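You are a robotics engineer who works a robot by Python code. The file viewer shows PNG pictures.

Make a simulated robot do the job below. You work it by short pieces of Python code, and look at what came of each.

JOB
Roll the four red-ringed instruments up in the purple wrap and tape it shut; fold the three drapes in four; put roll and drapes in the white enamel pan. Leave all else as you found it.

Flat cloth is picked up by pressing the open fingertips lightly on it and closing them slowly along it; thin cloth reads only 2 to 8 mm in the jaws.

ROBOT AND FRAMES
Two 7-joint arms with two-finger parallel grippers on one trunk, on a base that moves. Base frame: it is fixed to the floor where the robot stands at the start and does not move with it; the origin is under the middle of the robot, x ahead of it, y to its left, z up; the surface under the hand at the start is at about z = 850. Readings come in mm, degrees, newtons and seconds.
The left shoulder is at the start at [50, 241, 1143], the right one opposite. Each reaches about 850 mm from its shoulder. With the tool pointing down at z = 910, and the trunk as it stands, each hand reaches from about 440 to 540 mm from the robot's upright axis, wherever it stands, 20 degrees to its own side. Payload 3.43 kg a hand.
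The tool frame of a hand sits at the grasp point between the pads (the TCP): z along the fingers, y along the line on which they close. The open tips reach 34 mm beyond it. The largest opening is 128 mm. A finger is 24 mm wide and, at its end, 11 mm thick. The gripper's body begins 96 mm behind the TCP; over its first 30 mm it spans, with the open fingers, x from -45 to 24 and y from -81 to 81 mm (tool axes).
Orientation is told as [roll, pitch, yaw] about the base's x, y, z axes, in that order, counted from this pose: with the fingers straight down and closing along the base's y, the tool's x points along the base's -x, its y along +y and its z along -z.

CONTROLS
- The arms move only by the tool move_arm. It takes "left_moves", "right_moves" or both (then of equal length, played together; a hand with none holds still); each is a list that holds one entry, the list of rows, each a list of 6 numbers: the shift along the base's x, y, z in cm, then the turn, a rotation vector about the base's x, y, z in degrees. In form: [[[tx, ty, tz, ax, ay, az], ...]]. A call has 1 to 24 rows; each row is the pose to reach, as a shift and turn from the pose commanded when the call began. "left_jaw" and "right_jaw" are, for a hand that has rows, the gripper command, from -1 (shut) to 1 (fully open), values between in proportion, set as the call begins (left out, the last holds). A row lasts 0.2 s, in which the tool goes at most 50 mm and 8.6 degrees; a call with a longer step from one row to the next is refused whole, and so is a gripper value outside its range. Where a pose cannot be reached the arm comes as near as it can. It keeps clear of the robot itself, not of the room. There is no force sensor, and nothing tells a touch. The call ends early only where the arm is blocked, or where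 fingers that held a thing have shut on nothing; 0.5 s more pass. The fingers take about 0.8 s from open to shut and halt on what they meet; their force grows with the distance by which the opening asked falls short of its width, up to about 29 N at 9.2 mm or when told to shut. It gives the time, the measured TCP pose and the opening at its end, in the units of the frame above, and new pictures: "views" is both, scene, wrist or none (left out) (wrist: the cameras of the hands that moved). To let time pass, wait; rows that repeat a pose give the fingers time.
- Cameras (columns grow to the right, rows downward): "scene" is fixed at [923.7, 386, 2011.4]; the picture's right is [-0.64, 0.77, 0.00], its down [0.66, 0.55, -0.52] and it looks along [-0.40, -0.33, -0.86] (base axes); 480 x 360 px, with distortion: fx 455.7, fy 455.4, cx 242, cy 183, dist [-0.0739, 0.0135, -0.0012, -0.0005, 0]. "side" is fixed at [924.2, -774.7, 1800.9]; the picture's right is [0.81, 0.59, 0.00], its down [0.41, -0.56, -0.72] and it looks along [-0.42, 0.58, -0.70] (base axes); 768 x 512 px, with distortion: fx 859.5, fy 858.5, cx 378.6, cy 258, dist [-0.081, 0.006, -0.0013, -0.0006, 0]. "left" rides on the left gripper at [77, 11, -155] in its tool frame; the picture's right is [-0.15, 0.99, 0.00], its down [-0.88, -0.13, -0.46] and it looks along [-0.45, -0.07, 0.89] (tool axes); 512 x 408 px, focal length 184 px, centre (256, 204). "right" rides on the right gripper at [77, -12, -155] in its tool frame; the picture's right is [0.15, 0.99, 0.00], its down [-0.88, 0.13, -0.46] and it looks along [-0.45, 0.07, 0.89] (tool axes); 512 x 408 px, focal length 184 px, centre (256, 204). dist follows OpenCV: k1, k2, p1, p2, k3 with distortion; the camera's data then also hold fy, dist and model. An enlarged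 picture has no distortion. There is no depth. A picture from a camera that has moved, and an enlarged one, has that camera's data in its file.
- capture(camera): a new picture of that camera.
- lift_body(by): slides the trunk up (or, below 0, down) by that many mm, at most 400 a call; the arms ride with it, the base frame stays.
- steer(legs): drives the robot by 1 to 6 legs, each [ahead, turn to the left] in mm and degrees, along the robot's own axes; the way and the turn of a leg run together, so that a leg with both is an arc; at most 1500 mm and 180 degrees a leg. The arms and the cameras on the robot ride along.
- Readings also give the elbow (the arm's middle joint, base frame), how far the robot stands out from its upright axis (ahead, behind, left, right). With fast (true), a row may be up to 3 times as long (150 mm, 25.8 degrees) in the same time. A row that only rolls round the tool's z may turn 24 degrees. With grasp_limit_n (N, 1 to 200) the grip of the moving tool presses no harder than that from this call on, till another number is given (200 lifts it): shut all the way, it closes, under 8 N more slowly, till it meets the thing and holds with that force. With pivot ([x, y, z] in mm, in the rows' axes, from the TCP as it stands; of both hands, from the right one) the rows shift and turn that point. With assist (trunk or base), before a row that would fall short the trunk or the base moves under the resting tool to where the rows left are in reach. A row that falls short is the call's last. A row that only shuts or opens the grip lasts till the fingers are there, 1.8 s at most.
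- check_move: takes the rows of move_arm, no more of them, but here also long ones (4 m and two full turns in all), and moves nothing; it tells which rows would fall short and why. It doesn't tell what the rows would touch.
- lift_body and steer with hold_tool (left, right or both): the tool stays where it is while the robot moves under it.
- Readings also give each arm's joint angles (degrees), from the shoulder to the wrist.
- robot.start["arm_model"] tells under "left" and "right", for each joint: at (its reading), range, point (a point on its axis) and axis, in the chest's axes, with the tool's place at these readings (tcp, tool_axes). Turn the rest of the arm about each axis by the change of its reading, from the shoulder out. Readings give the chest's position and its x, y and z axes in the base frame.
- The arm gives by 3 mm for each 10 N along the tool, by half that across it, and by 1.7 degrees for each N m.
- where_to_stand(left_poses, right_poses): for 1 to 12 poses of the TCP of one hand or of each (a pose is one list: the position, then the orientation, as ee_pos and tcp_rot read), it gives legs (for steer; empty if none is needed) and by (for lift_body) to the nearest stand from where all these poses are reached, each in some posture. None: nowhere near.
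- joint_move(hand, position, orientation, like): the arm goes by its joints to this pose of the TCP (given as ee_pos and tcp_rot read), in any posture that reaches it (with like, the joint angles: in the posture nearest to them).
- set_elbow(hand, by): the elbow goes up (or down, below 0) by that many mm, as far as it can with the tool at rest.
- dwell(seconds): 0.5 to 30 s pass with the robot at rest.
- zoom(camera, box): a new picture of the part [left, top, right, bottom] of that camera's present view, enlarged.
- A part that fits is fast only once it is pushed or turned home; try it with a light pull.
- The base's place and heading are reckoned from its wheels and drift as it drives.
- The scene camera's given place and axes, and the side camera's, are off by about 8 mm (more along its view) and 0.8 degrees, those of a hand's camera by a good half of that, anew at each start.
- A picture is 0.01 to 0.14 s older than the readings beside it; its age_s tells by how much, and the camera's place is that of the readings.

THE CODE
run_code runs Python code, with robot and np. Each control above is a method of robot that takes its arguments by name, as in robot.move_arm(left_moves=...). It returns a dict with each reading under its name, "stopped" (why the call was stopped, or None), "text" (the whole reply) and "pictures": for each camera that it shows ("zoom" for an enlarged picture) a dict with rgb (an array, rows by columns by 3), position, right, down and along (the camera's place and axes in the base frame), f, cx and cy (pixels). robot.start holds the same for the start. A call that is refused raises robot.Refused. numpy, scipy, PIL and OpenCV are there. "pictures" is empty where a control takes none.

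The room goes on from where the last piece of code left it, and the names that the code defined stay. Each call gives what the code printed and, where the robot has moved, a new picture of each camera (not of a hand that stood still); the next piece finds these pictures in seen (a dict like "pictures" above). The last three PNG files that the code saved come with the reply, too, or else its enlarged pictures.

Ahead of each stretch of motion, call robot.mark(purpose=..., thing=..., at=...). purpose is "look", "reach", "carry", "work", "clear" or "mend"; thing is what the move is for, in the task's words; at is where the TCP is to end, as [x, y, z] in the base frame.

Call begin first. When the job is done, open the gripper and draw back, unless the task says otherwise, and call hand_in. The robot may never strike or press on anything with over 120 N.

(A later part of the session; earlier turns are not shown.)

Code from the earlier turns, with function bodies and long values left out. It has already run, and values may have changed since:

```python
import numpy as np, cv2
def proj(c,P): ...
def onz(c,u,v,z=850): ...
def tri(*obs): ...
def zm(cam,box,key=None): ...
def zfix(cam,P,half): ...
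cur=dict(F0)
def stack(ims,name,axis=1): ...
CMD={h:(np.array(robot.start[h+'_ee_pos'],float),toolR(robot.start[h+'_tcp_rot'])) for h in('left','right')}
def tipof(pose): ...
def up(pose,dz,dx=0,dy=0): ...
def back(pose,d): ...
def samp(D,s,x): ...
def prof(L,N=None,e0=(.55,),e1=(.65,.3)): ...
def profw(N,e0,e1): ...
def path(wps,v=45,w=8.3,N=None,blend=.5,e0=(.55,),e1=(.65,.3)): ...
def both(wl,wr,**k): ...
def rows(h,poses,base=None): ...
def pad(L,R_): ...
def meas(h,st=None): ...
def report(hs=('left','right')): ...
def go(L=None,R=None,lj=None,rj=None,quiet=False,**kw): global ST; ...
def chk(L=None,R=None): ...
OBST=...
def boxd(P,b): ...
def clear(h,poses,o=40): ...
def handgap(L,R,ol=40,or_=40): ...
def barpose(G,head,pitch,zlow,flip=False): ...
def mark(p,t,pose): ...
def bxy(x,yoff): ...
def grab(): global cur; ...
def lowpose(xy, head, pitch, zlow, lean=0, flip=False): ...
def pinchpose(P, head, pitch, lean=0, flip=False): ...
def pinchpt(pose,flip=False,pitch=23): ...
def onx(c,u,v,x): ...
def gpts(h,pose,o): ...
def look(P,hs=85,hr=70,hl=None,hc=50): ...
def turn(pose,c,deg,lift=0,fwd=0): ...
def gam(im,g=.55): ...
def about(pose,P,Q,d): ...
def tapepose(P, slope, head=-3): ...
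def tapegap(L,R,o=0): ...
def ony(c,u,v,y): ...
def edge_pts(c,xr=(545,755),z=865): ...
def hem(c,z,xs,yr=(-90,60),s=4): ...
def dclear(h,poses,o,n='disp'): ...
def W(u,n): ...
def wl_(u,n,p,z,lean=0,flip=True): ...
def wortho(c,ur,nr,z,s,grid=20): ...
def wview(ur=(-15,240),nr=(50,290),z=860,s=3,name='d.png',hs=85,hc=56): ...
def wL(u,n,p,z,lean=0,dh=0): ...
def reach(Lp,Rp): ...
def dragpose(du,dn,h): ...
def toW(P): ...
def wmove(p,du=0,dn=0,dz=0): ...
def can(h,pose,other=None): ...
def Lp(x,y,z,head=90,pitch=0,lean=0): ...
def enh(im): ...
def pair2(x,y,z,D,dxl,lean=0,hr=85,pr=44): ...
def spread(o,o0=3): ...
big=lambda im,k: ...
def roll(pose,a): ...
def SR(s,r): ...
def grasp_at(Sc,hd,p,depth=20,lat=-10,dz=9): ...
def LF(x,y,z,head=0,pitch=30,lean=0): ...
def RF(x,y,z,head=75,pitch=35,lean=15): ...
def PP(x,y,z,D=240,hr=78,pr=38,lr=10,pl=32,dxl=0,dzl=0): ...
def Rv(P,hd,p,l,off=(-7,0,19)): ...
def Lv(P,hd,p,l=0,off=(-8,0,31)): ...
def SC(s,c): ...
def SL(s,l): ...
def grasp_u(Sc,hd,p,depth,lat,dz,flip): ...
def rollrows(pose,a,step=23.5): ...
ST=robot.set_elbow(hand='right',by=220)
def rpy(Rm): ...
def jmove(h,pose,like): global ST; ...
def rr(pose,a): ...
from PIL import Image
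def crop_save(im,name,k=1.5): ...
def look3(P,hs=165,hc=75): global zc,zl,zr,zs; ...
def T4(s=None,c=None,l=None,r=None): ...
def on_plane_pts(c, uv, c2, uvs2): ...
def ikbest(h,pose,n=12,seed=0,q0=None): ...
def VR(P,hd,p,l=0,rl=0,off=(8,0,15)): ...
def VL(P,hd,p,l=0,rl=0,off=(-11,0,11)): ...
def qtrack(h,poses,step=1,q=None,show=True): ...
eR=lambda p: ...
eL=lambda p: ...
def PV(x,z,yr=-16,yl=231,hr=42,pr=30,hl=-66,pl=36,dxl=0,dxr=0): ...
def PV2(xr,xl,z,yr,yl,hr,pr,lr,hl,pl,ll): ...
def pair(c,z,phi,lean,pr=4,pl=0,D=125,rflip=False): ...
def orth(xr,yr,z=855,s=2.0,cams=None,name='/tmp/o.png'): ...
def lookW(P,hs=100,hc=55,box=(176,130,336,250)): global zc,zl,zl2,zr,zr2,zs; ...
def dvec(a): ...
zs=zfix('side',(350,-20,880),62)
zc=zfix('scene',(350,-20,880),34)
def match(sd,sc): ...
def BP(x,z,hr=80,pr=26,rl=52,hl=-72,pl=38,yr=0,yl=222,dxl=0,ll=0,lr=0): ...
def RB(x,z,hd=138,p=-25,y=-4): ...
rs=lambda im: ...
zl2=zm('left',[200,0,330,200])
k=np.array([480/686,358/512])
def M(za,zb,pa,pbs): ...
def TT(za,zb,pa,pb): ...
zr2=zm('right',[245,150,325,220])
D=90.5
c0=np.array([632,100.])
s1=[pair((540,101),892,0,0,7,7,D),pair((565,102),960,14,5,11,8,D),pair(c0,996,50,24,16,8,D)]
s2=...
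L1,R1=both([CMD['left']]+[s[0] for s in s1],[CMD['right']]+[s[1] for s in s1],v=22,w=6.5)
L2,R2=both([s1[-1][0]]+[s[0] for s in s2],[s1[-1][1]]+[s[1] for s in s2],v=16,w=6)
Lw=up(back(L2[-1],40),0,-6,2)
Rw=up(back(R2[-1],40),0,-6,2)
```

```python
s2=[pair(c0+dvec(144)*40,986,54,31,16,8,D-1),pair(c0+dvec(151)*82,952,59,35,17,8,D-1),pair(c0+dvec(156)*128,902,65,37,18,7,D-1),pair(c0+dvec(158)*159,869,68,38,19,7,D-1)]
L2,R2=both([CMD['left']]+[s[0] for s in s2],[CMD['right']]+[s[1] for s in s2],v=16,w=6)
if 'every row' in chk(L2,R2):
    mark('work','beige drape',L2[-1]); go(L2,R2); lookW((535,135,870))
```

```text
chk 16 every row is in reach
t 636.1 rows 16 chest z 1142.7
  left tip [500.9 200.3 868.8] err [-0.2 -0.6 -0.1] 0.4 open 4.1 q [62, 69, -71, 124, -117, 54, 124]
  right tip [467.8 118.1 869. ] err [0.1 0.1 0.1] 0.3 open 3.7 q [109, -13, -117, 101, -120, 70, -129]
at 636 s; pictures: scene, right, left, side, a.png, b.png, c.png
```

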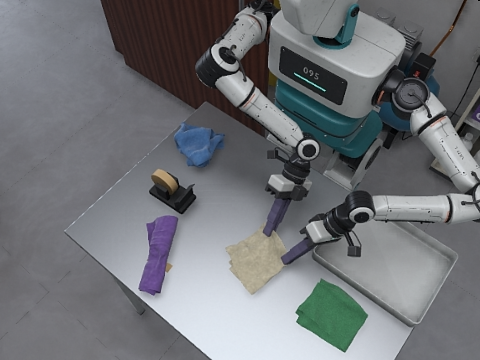

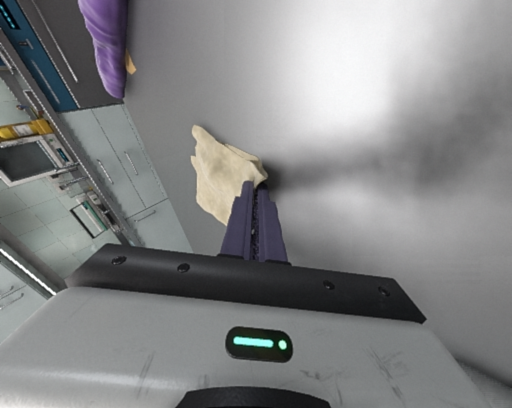

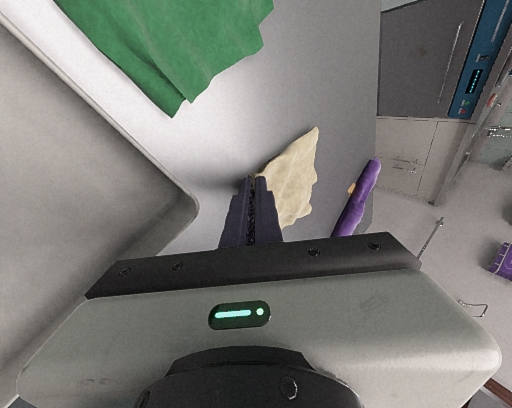

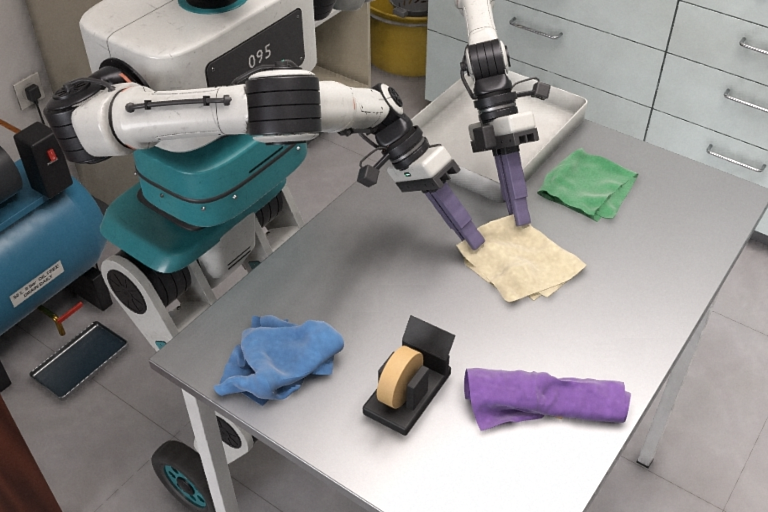

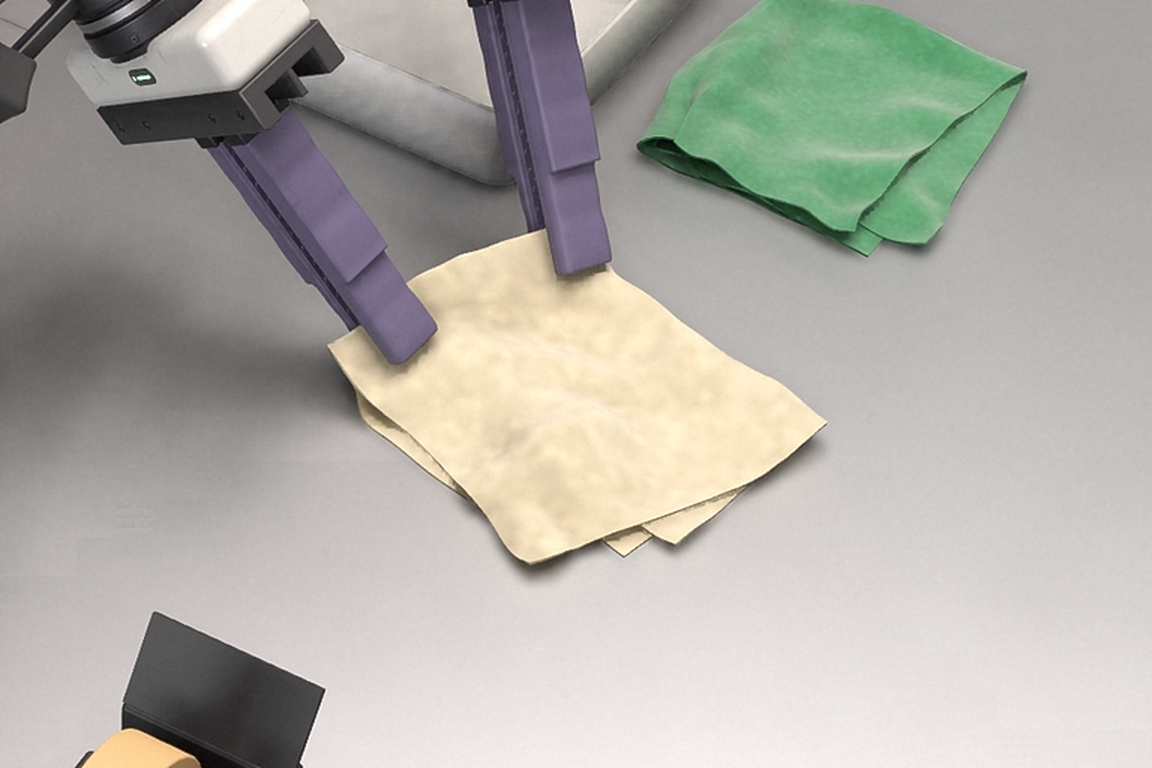

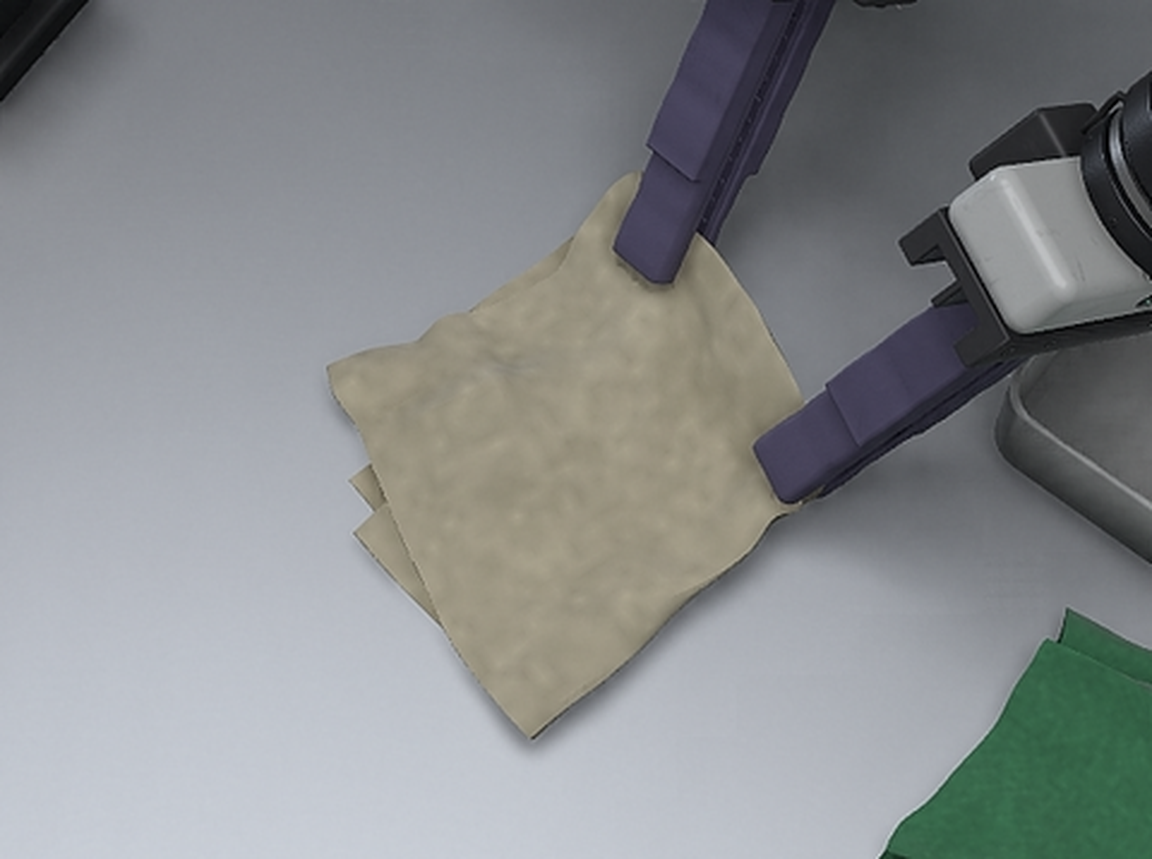

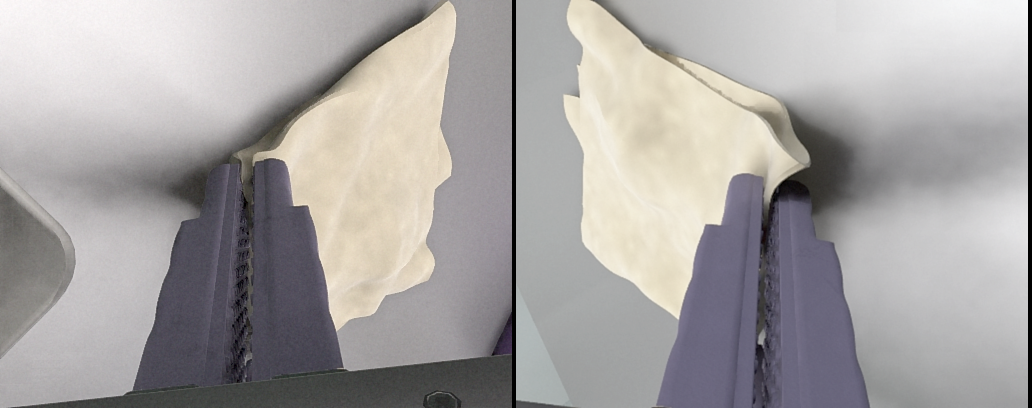

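```python
Lw=up(back(CMD['left'],42),4,-6,0); Rw=up(back(CMD['right'],42),2,-7,0)
L=[CMD['left']]+path([CMD['left'],Lw],N=3); R=[CMD['right']]+path([CMD['right'],Rw],N=3)
clear('left',L,20)
if 'every row' in chk(L,R):
    mark('clear','beige drape',Lw); go(L,R,lj=20,rj=20); lookW((535,135,860)); orth((420,660),(20,260),z=858,s=2.6)
    zs=zfix('side',(350,-250,870),62); zc=zfix('scene',(350,-250,870),31)
    crop_save(zs['rgb'],'/tmp/a.png',1.5); crop_save(zc['rgb'],'/tmp/b.png',2.4)
```

```text
left clear {'fing-table': (4.6, 0), 'fing-pan': (7.5, 2), 'body-pan': (18.3, 0)}
chk 4 every row is in reach
t 637.7 rows 4 chest z 1142.7
  left tip [473.1 216.3 905.9] err [-0.4  0.9  0.1] 0.0 open 20.0 q [65, 76, -68, 131, -111, 56, 123]
  right tip [432.7 114.9 902.4] err [-0.3  0.3  0.1] 0.2 open 19.6 q [114, -12, -112, 108, -116, 75, -126]
at 638 s; pictures: scene, right, left, side, o.png, a.png, b.png
```

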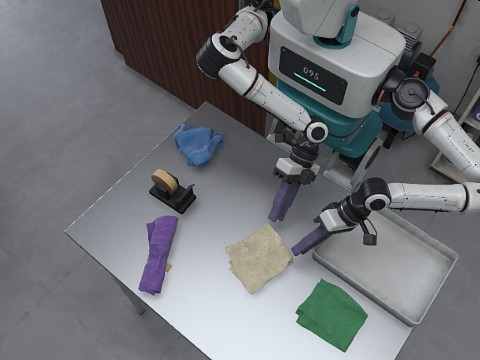

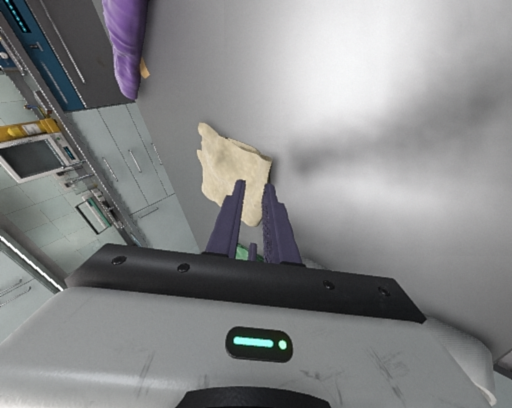

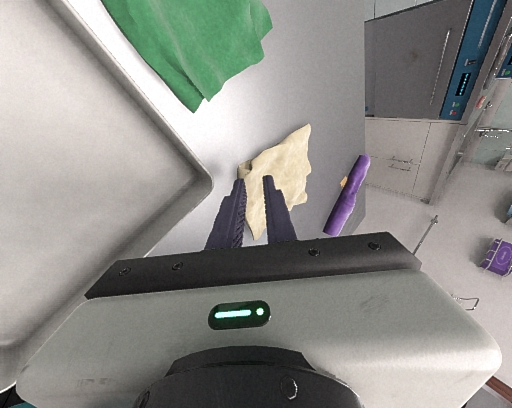

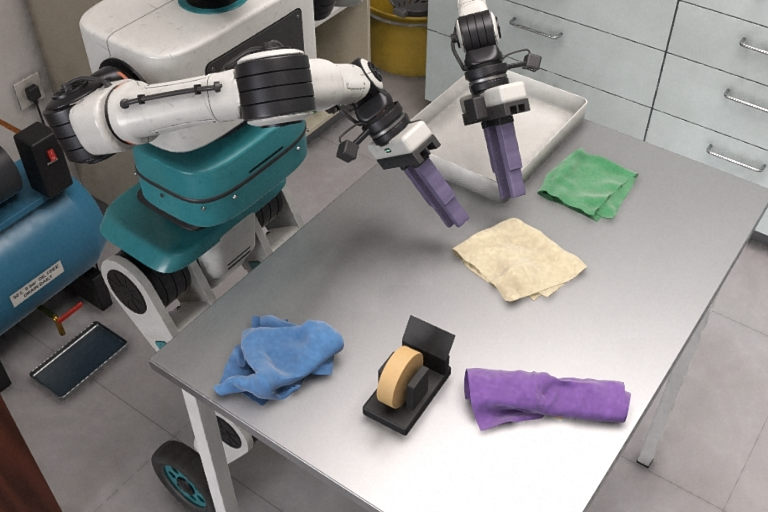

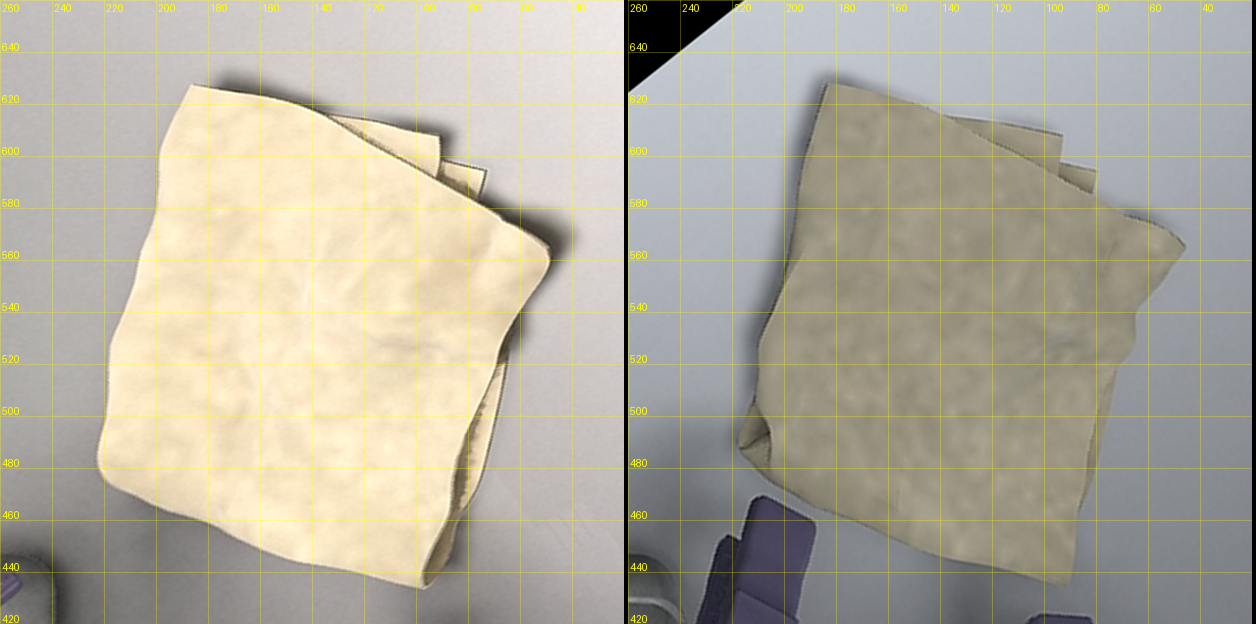

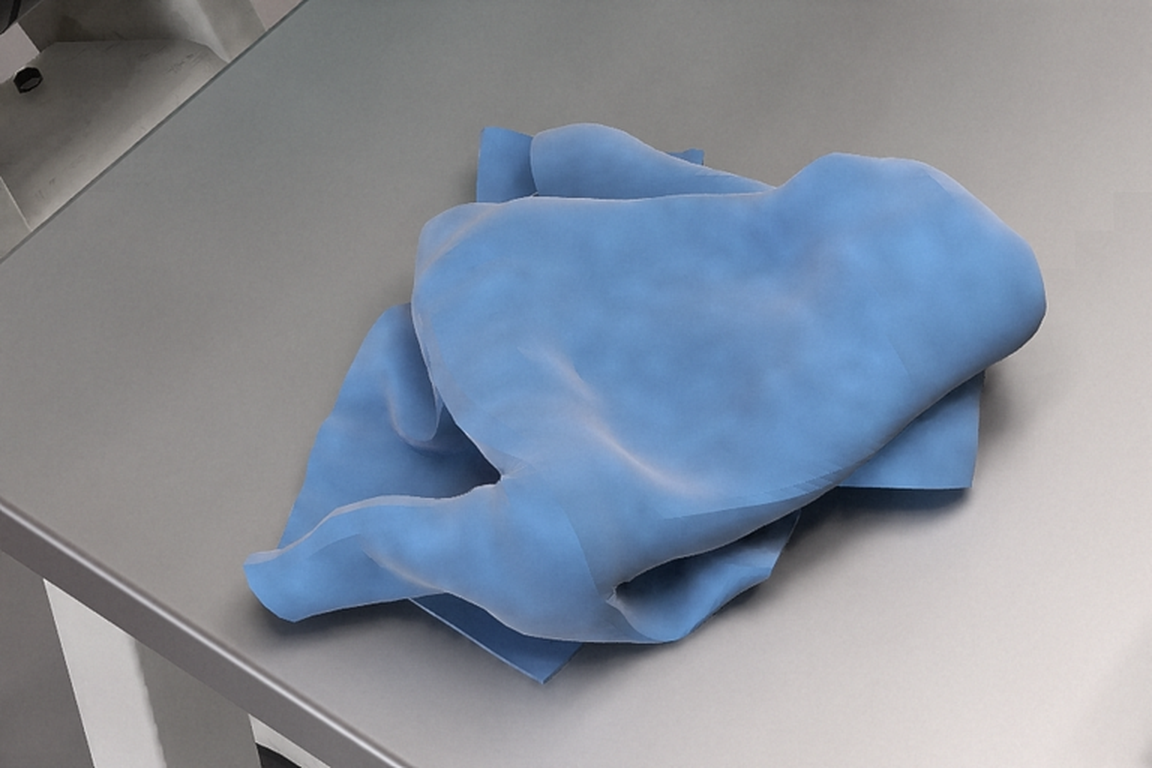

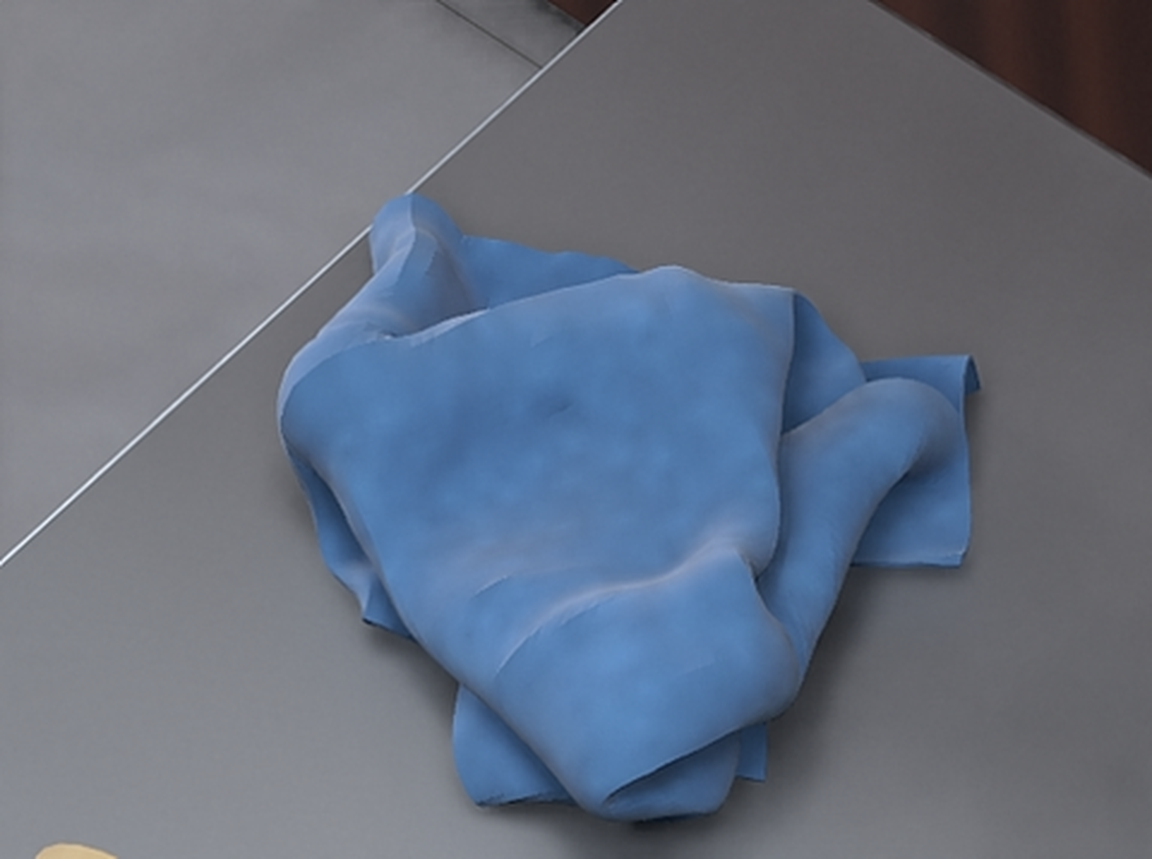

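```python
OBST['beige']=((434,630),(45,222),(850,872))
cands={'a':(378,-312,855),'b':(322,-322,865),'c':(410,-205,862),'d':(290,-190,862)}
Z={}
for n,P_ in cands.items(): Z[n]=(zfix('side',P_,28),zfix('scene',P_,16))
def two(n): return np.concatenate([gam(Z[n][0]['rgb'],.75),gam(rs(Z[n][1]['rgb']),.75)],1)
stack([two('a'),two('b')],'/tmp/a.png',0); stack([two('c'),two('d')],'/tmp/b.png',0)
orth((250,450),(-350,-140),z=858,s=3.2)
```

```text
at 638 s; pictures: a.png, b.png, o.png
```

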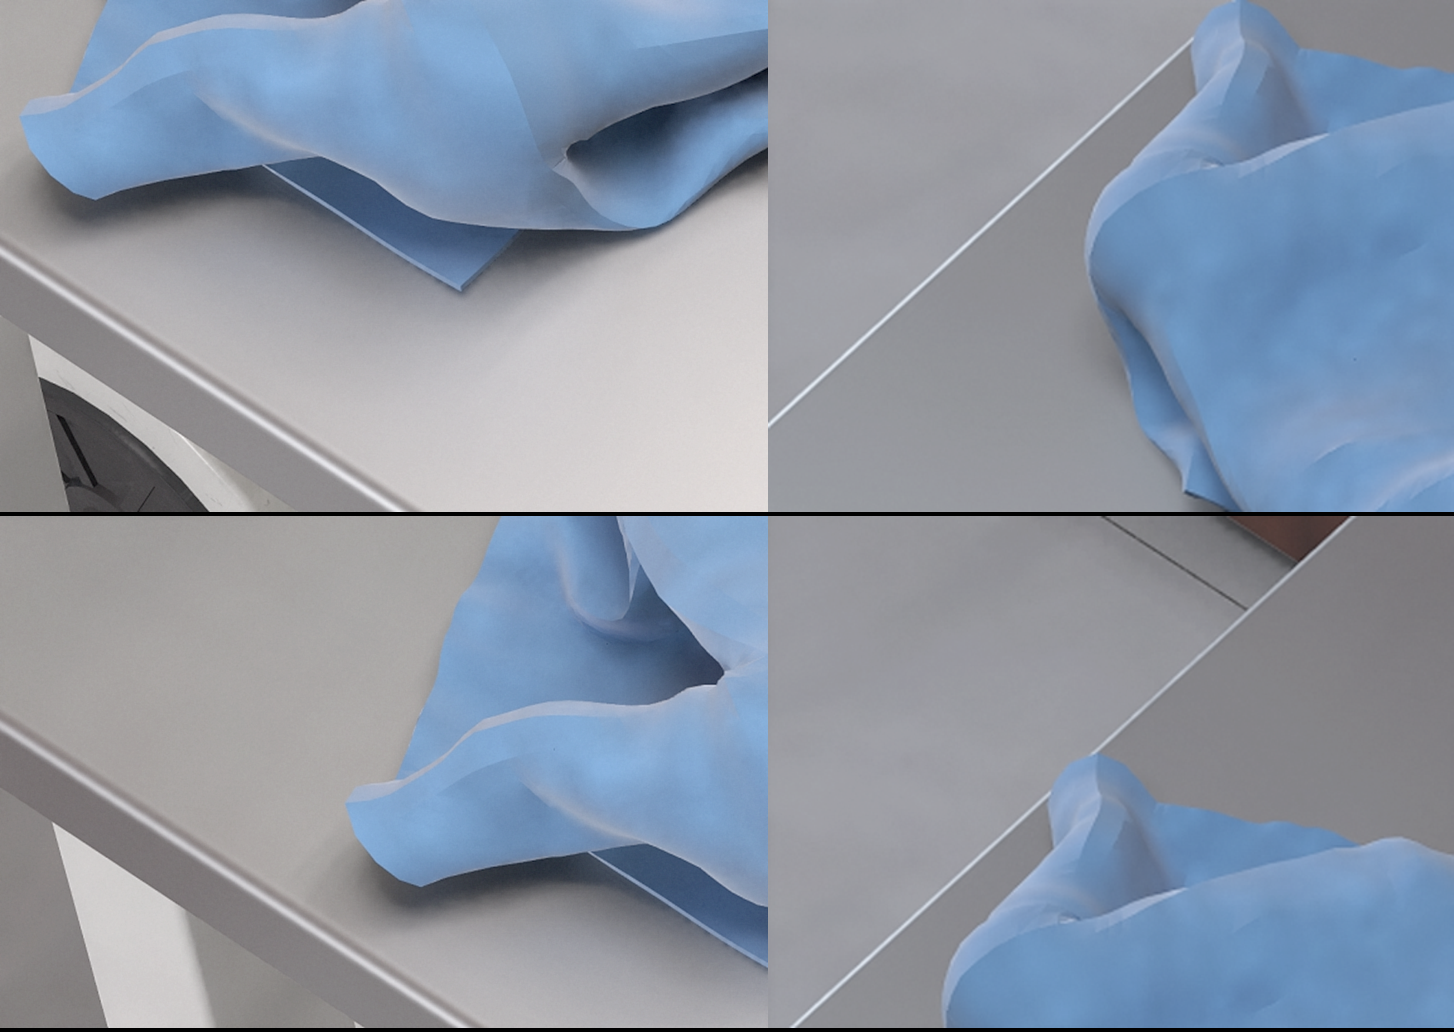

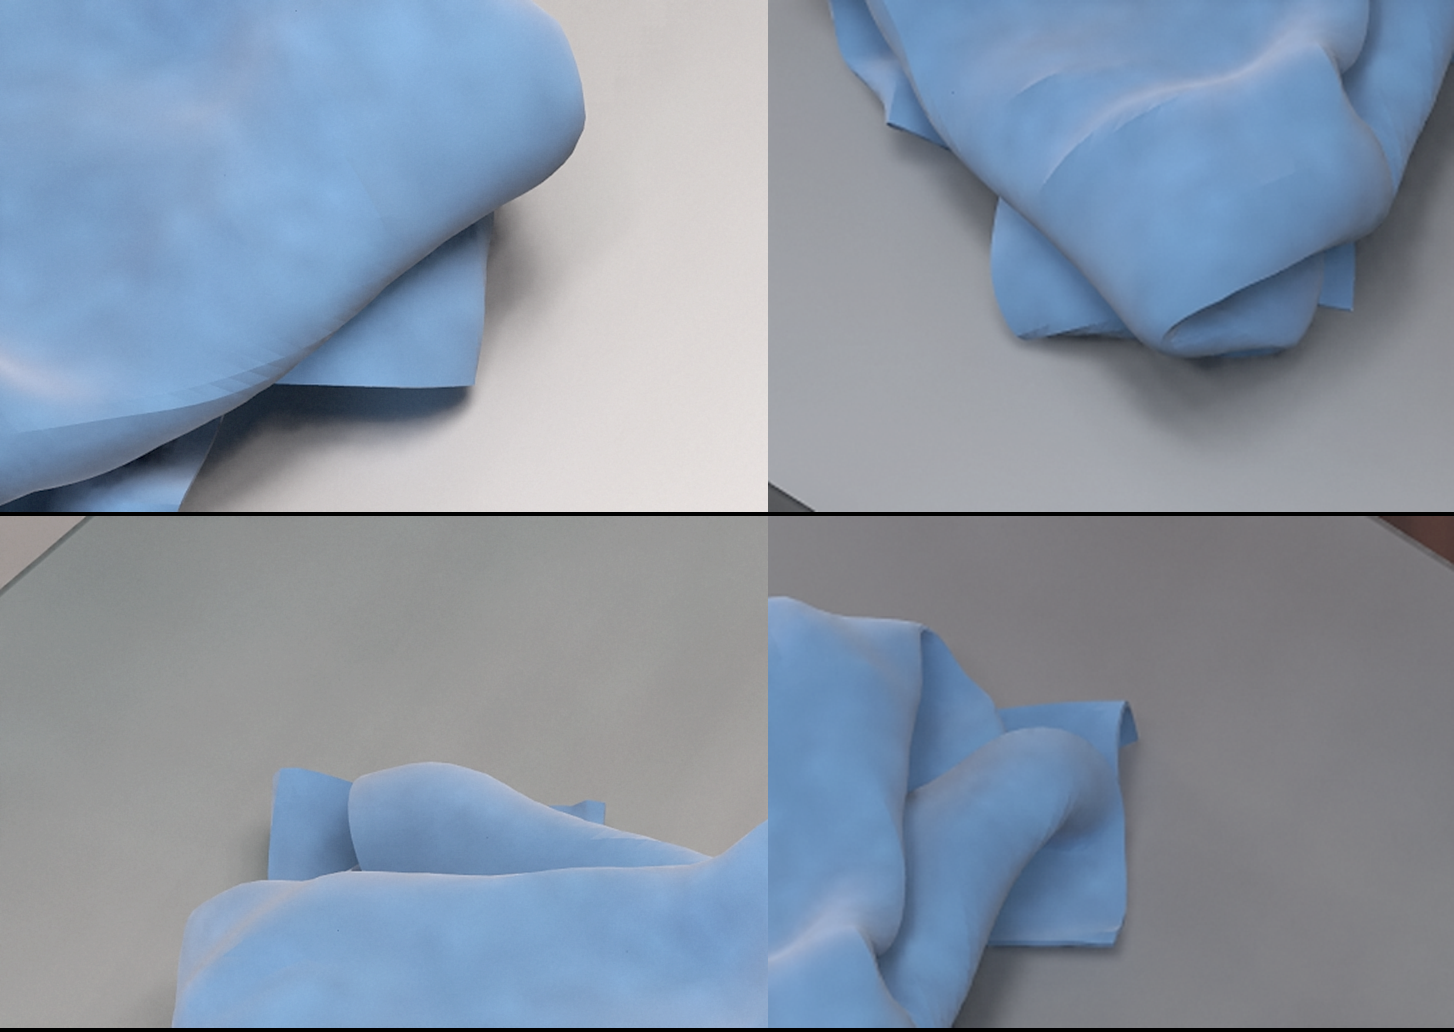

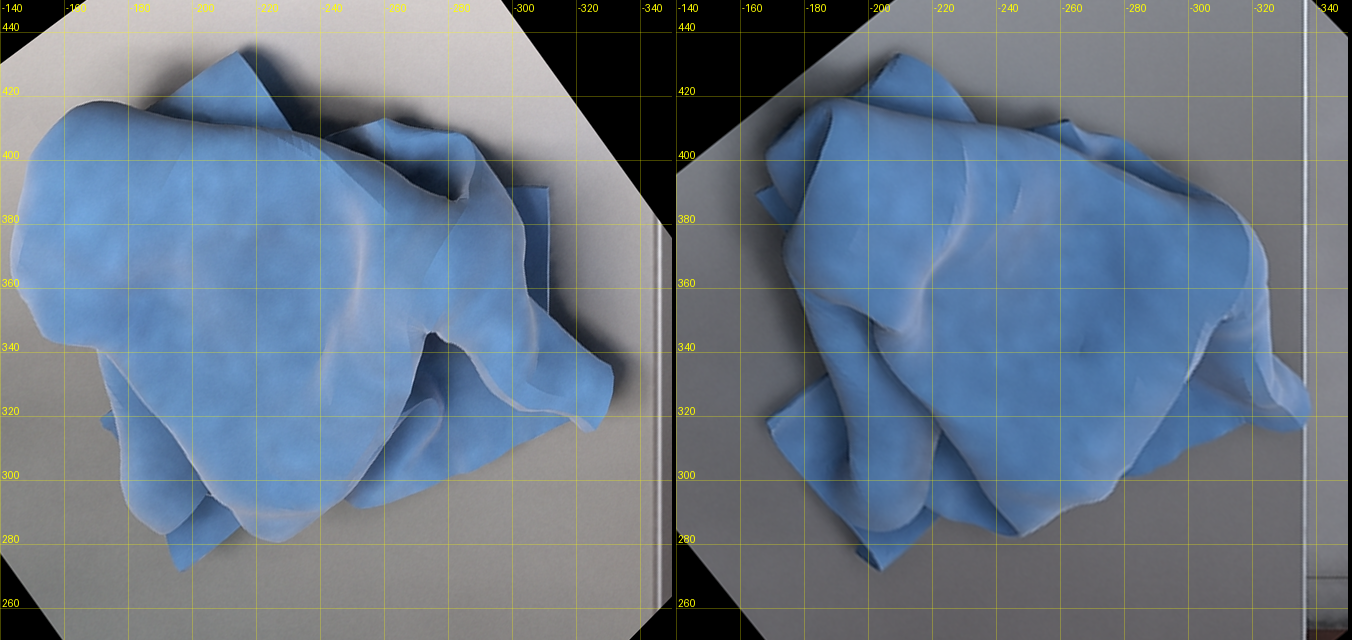

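```python
z1,z2=Z['d']
def Md(pa,pbs):
    r=on_plane_pts(z1,(pa[0],pa[1]-516),z2,(np.array(pbs,float)-[768,516])*k); print(pa,r[0],round(r[1],1),(r[2]/k+[768,516]).round())
def Td(pa,pb): print(pa,pb,tri((z1,pa[0],pa[1]-516),(z2,*((np.array(pb,float)-[768,516])*k))))
Td((605,802),(1115,943)); Td((585,800),(1124,912)); Td((282,769),(1121,702))
for p in [(1115,943),(990,943),(1125,880),(1120,760),(1138,741)]: print(p,onz(z2,*((np.array(p,float)-[768,516])*k),852.5))
print('tube far side')
for p in [(360,778),(430,763),(490,778),(550,805),(620,830),(700,855)]: Md(p,[(1040,728),(1085,740),(1105,775),(1095,805),(1060,825),(1020,860),(990,930),(970,1000)])
zz=zfix('scene',(330,-185,862),22); crop_save(gam(zz['rgb'],.6),'/tmp/a.png',2.4)
print(proj(cur['right'],[317,-167,853]),proj(cur['left'],[317,-167,853]))
```

```text
(605, 802) (1115, 943) (array([ 316.8, -169.3,  855.1]), array([0.5, 0.5]))
(585, 800) (1124, 912) (array([ 312.7, -171.4,  856.5]), array([2.2, 2.2]))
(282, 769) (1121, 702) (array([ 276.5, -200.7,  865.1]), array([0.2, 0.2]))
(1115, 943) [ 314.89899876 -170.68826333  852.5       ]
(990, 943) [ 330.06740357 -189.69173425  852.5       ]
(1125, 880) [ 302.11774638 -178.79396637  852.5       ]
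(1120, 760) [ 280.34642444 -198.19605269  852.5       ]
(1138, 741) [ 274.53633746 -198.39800054  852.5       ]
tube far side
(360, 778) [ 294.3 -200.3  873.9] 0.0 [1062.  733.]
(430, 763) [ 297.9 -188.1  868.8] 0.0 [1100.  792.]
(490, 778) [ 310.2 -187.2  872.3] 0.0 [1061.  825.]
(550, 805) [ 322.7 -187.1  874. ] 0.2 [1020.  861.]
(620, 830) [ 333.9 -183.4  872. ] 0.2 [997. 914.]
(700, 855) [ 346.  -178.3  869.3] 0.0 [977. 977.]
[[ 1081.33972738 -2512.49819649]] [[264.86672764 319.65454199]]
at 638 s; pictures: a.png
```

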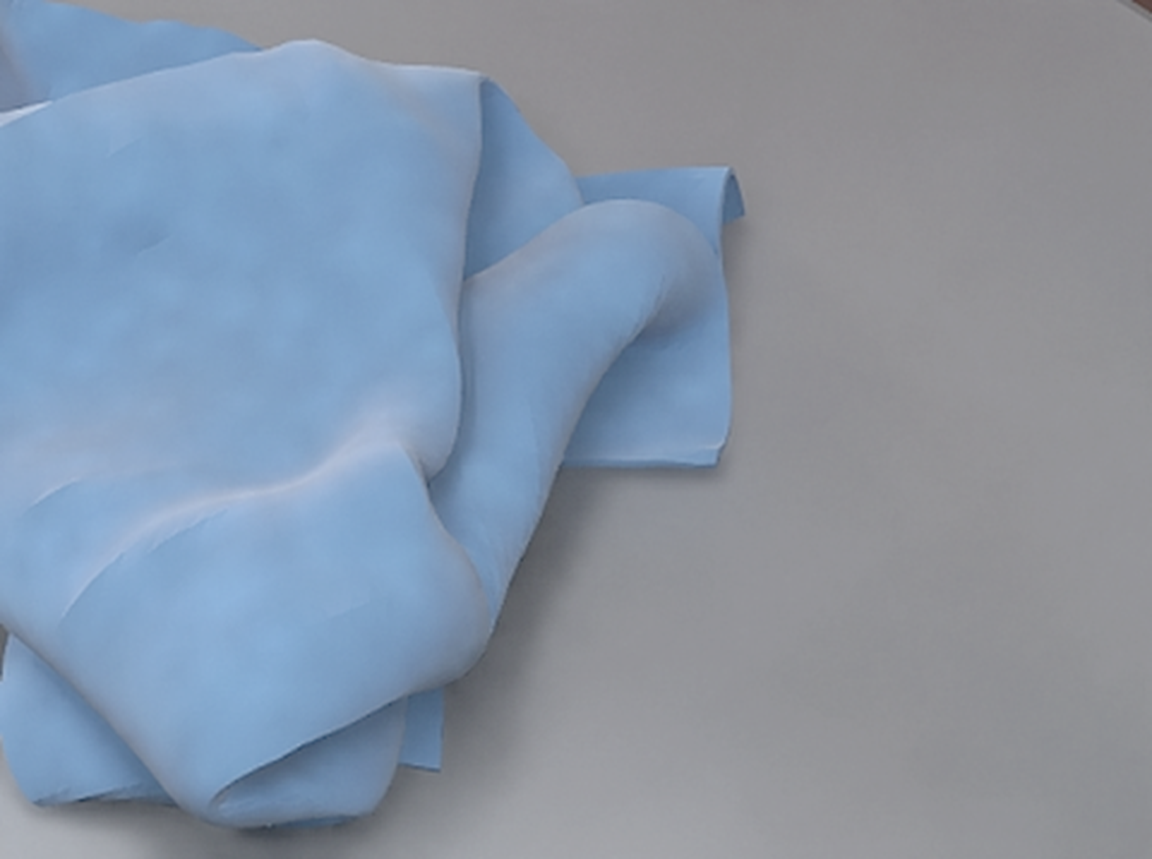

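```python
Rh=Lp(274,-195,905,-55,-4)
R=path([CMD['right'],Lp(400,20,970,30,10,15),Lp(300,-150,965,-35,0),Rh])
Lb=LF(480,250,1085,-45,72)
L=path([CMD['left'],LF(470,250,1000,30,15,10),Lb],N=len(R))
print(len(R)); handgap(L,R,36,28); clear('right',R,28); clear('left',L,36); qtrack('right',R+[up(Rh,-52)],3); qtrack('left',L,4); chk(L,R); print(can('right',up(Rh,-52)))
```

```text
18
handgap (np.float64(82.6), 0, 'body', 'body')
right clear {'fing-blue': (0.0, 16)}
left clear {'fing-pan': (8.2, 0), 'fing-beige': (25.9, 0)}
   [114, -11, -110, 107, -112, 76, -126] 0.0 0.0 [328.0, -164.0, 1258.0]
   [115, -3, -102, 105, -94, 84, -120] 0.0 0.0 [331.0, -206.0, 1270.0]
   [116, 7, -98, 107, -81, 88, -107] 0.0 0.0 [331.0, -257.0, 1274.0]
   [117, 19, -98, 117, -74, 88, -86] 0.0 0.0 [319.0, -326.0, 1274.0]
   [118, 36, -99, 128, -69, 86, -68] 0.0 0.0 [284.0, -405.0, 1265.0]
   [117, 54, -105, 139, -72, 82, -51] 0.0 0.0 [230.0, -480.0, 1228.0]
   [107, 59, -113, 141, -88, 75, -45] 1.6 0.5 [222.0, -496.0, 1186.0]
   [107, 59, -113, 141, -88, 75, -45] 1.6 0.5 [222.0, -496.0, 1186.0]
   [67, 74, -67, 130, -108, 61, 119] 0.0 0.0 [146.0, 535.0, 1110.0]
   [83, 62, -65, 121, -97, 91, 94] 0.0 0.0 [210.0, 507.0, 1133.0]
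   [84, 71, -62, 129, -101, 82, 69] 0.0 0.0 [167.0, 529.0, 1141.0]
   [76, 91, -62, 134, -96, 47, 35] 0.0 0.0 [63.0, 551.0, 1149.0]
   [78, 99, -73, 127, -51, 27, -35] 0.1 0.0 [23.0, 550.0, 1155.0]
   [79, 99, -75, 126, -46, 27, -42] 0.0 0.0 [23.0, 550.0, 1153.0]
chk 18 every row is in reach
ok
at 638 s; pictures: scene, side
```

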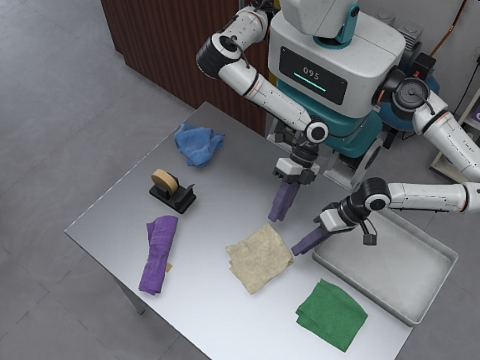

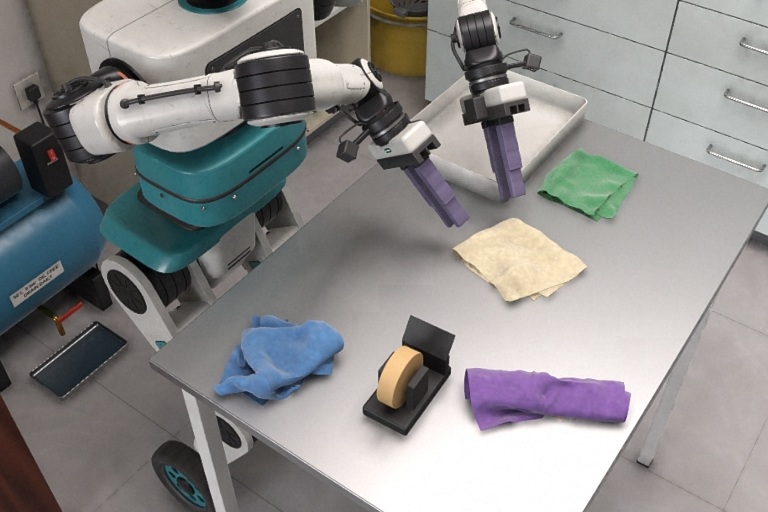

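```python
mark('reach','blue drape',up(Rh,-52)); go(L,R,lj=36,rj=28); print(ST['right_elbow'],ST['left_elbow'])
grab(); zr=cur['right']; zr2=zm('right',[186,110,336,230]); crop_save(gam(zr2['rgb'],.7),'/tmp/a.png',2.2)
```

```text
t 641.8 rows 18 chest z 1142.8
  left tip [ 480.   250.1 1084.9] err [-0.   0.  -0.1] 0.2 open 35.9 q [77, 99, -73, 126, -46, 27, -42]
  right tip [ 273.6 -195.2  904.6] err [-0.4 -0.2 -0.4] 0.2 open 27.8 q [115, 60, -108, 142, -77, 80, -46]
[209.0, -500.0, 1209.0] [22.0, 550.0, 1155.0]
at 642 s; pictures: scene, right, left, side, a.png
```

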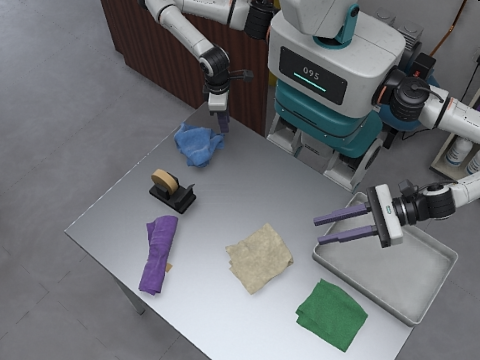

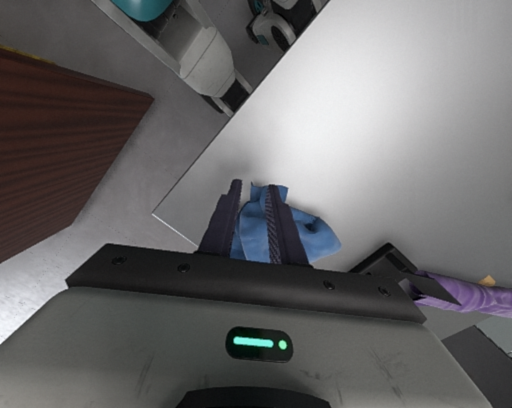

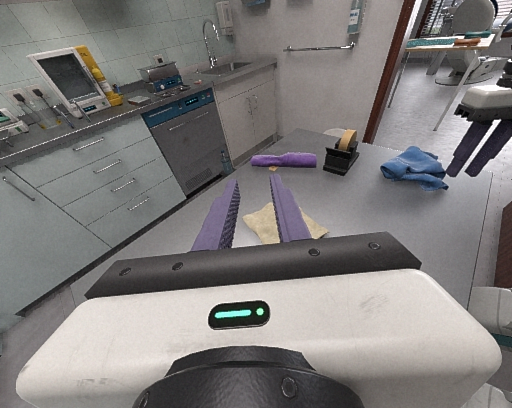

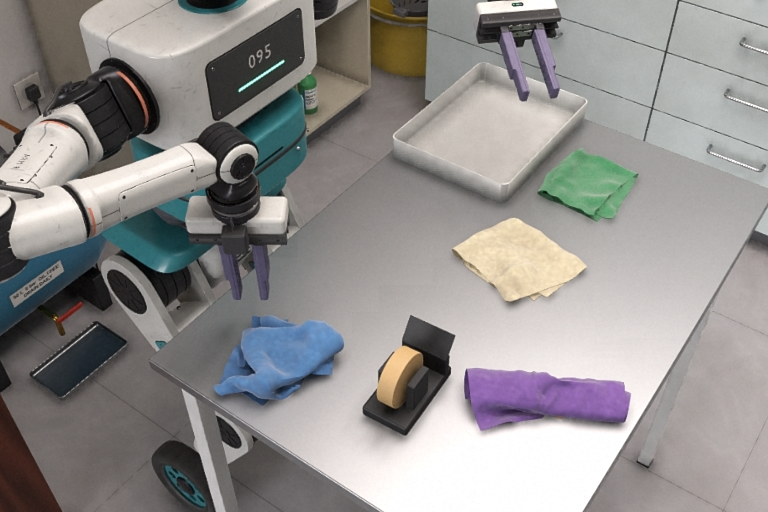

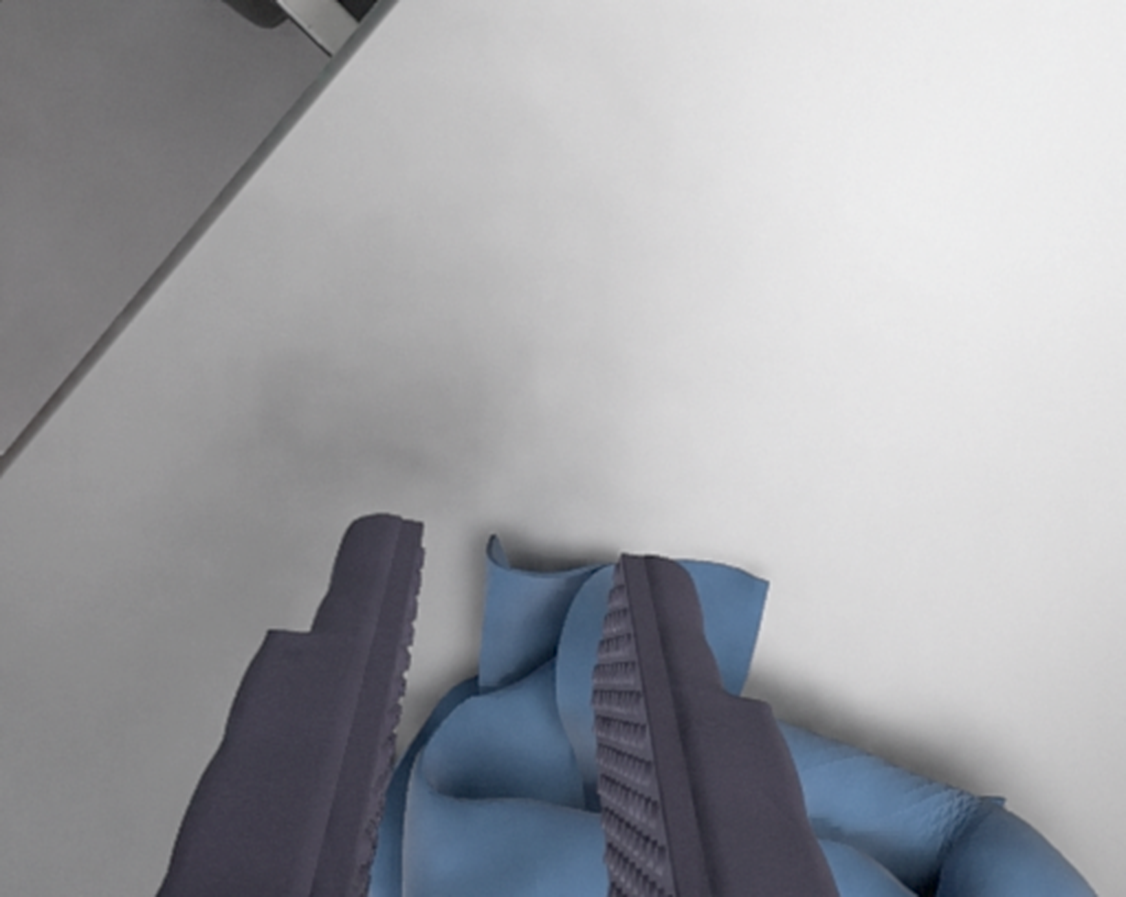

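```python
zr3=zm('right',[238,165,302,215]); zl3=zm('left',[372,135,462,200])
stack([gam(np.array(Image.fromarray(zr3['rgb']).resize((768,612),Image.LANCZOS)),.6),gam(np.array(Image.fromarray(zl3['rgb']).resize((768,612),Image.LANCZOS)),.6)],'/tmp/a.png')
z2=zfix('scene',(285,-195,860),10); crop_save(gam(z2['rgb'],.55),'/tmp/b.png',2)
```

```text
at 642 s; pictures: a.png, b.png
```

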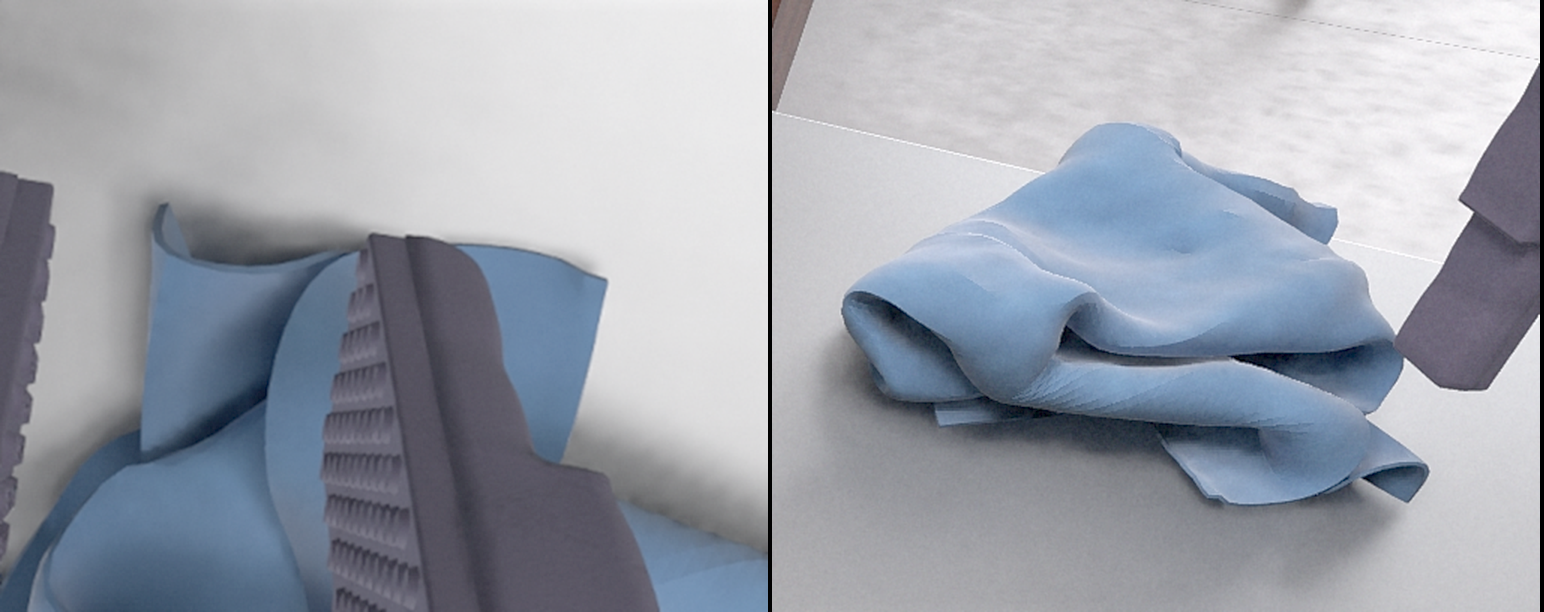

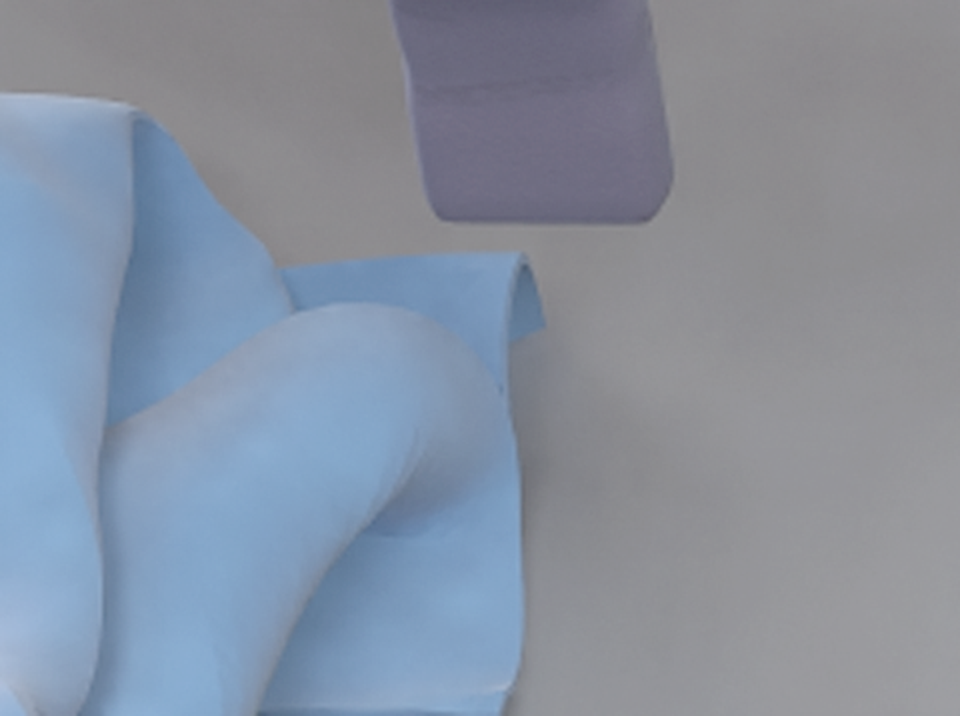

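```python
sc_=768/512
crest=tri((zr3,166/sc_,205/sc_),(z2,524/2,255/2)); print(crest, onz(zr3,145/sc_,440/sc_,863), onz(zr3,268/sc_,400/sc_,868))
c=crest[0][:2]+dvec(-55)*5+dvec(35)*0.5
Rg=Lp(*c,851.3,-55,-2); R=path([CMD['right'],up(Rg,22),Rg],v=14,e1=(.6,.3))
if 'every row' in chk(None,R):
    mark('reach','blue drape',Rg); go(None,R,rj=24)
    grab(); zr3=zm('right',[222,150,302,215]); zl3=zm('left',[392,135,472,200]); stack([gam(zr3['rgb'],.6),gam(zl3['rgb'],.6)],'/tmp/a.png')
```

```text
(array([ 273. , -202. ,  860.4]), array([0.2, 0.2])) [ 289.65795299 -223.40656237  863.        ] [ 295.14354787 -208.87665423  868.        ]
chk 6 every row is in reach
t 643.3 rows 6 chest z 1143.0
  right tip [ 277.  -205.5  853.9] err [0.5 0.2 2.6] 0.3 open 23.3 q [107, 60, -113, 142, -90, 76, -44]
at 643 s; pictures: scene, right, side, a.png
```

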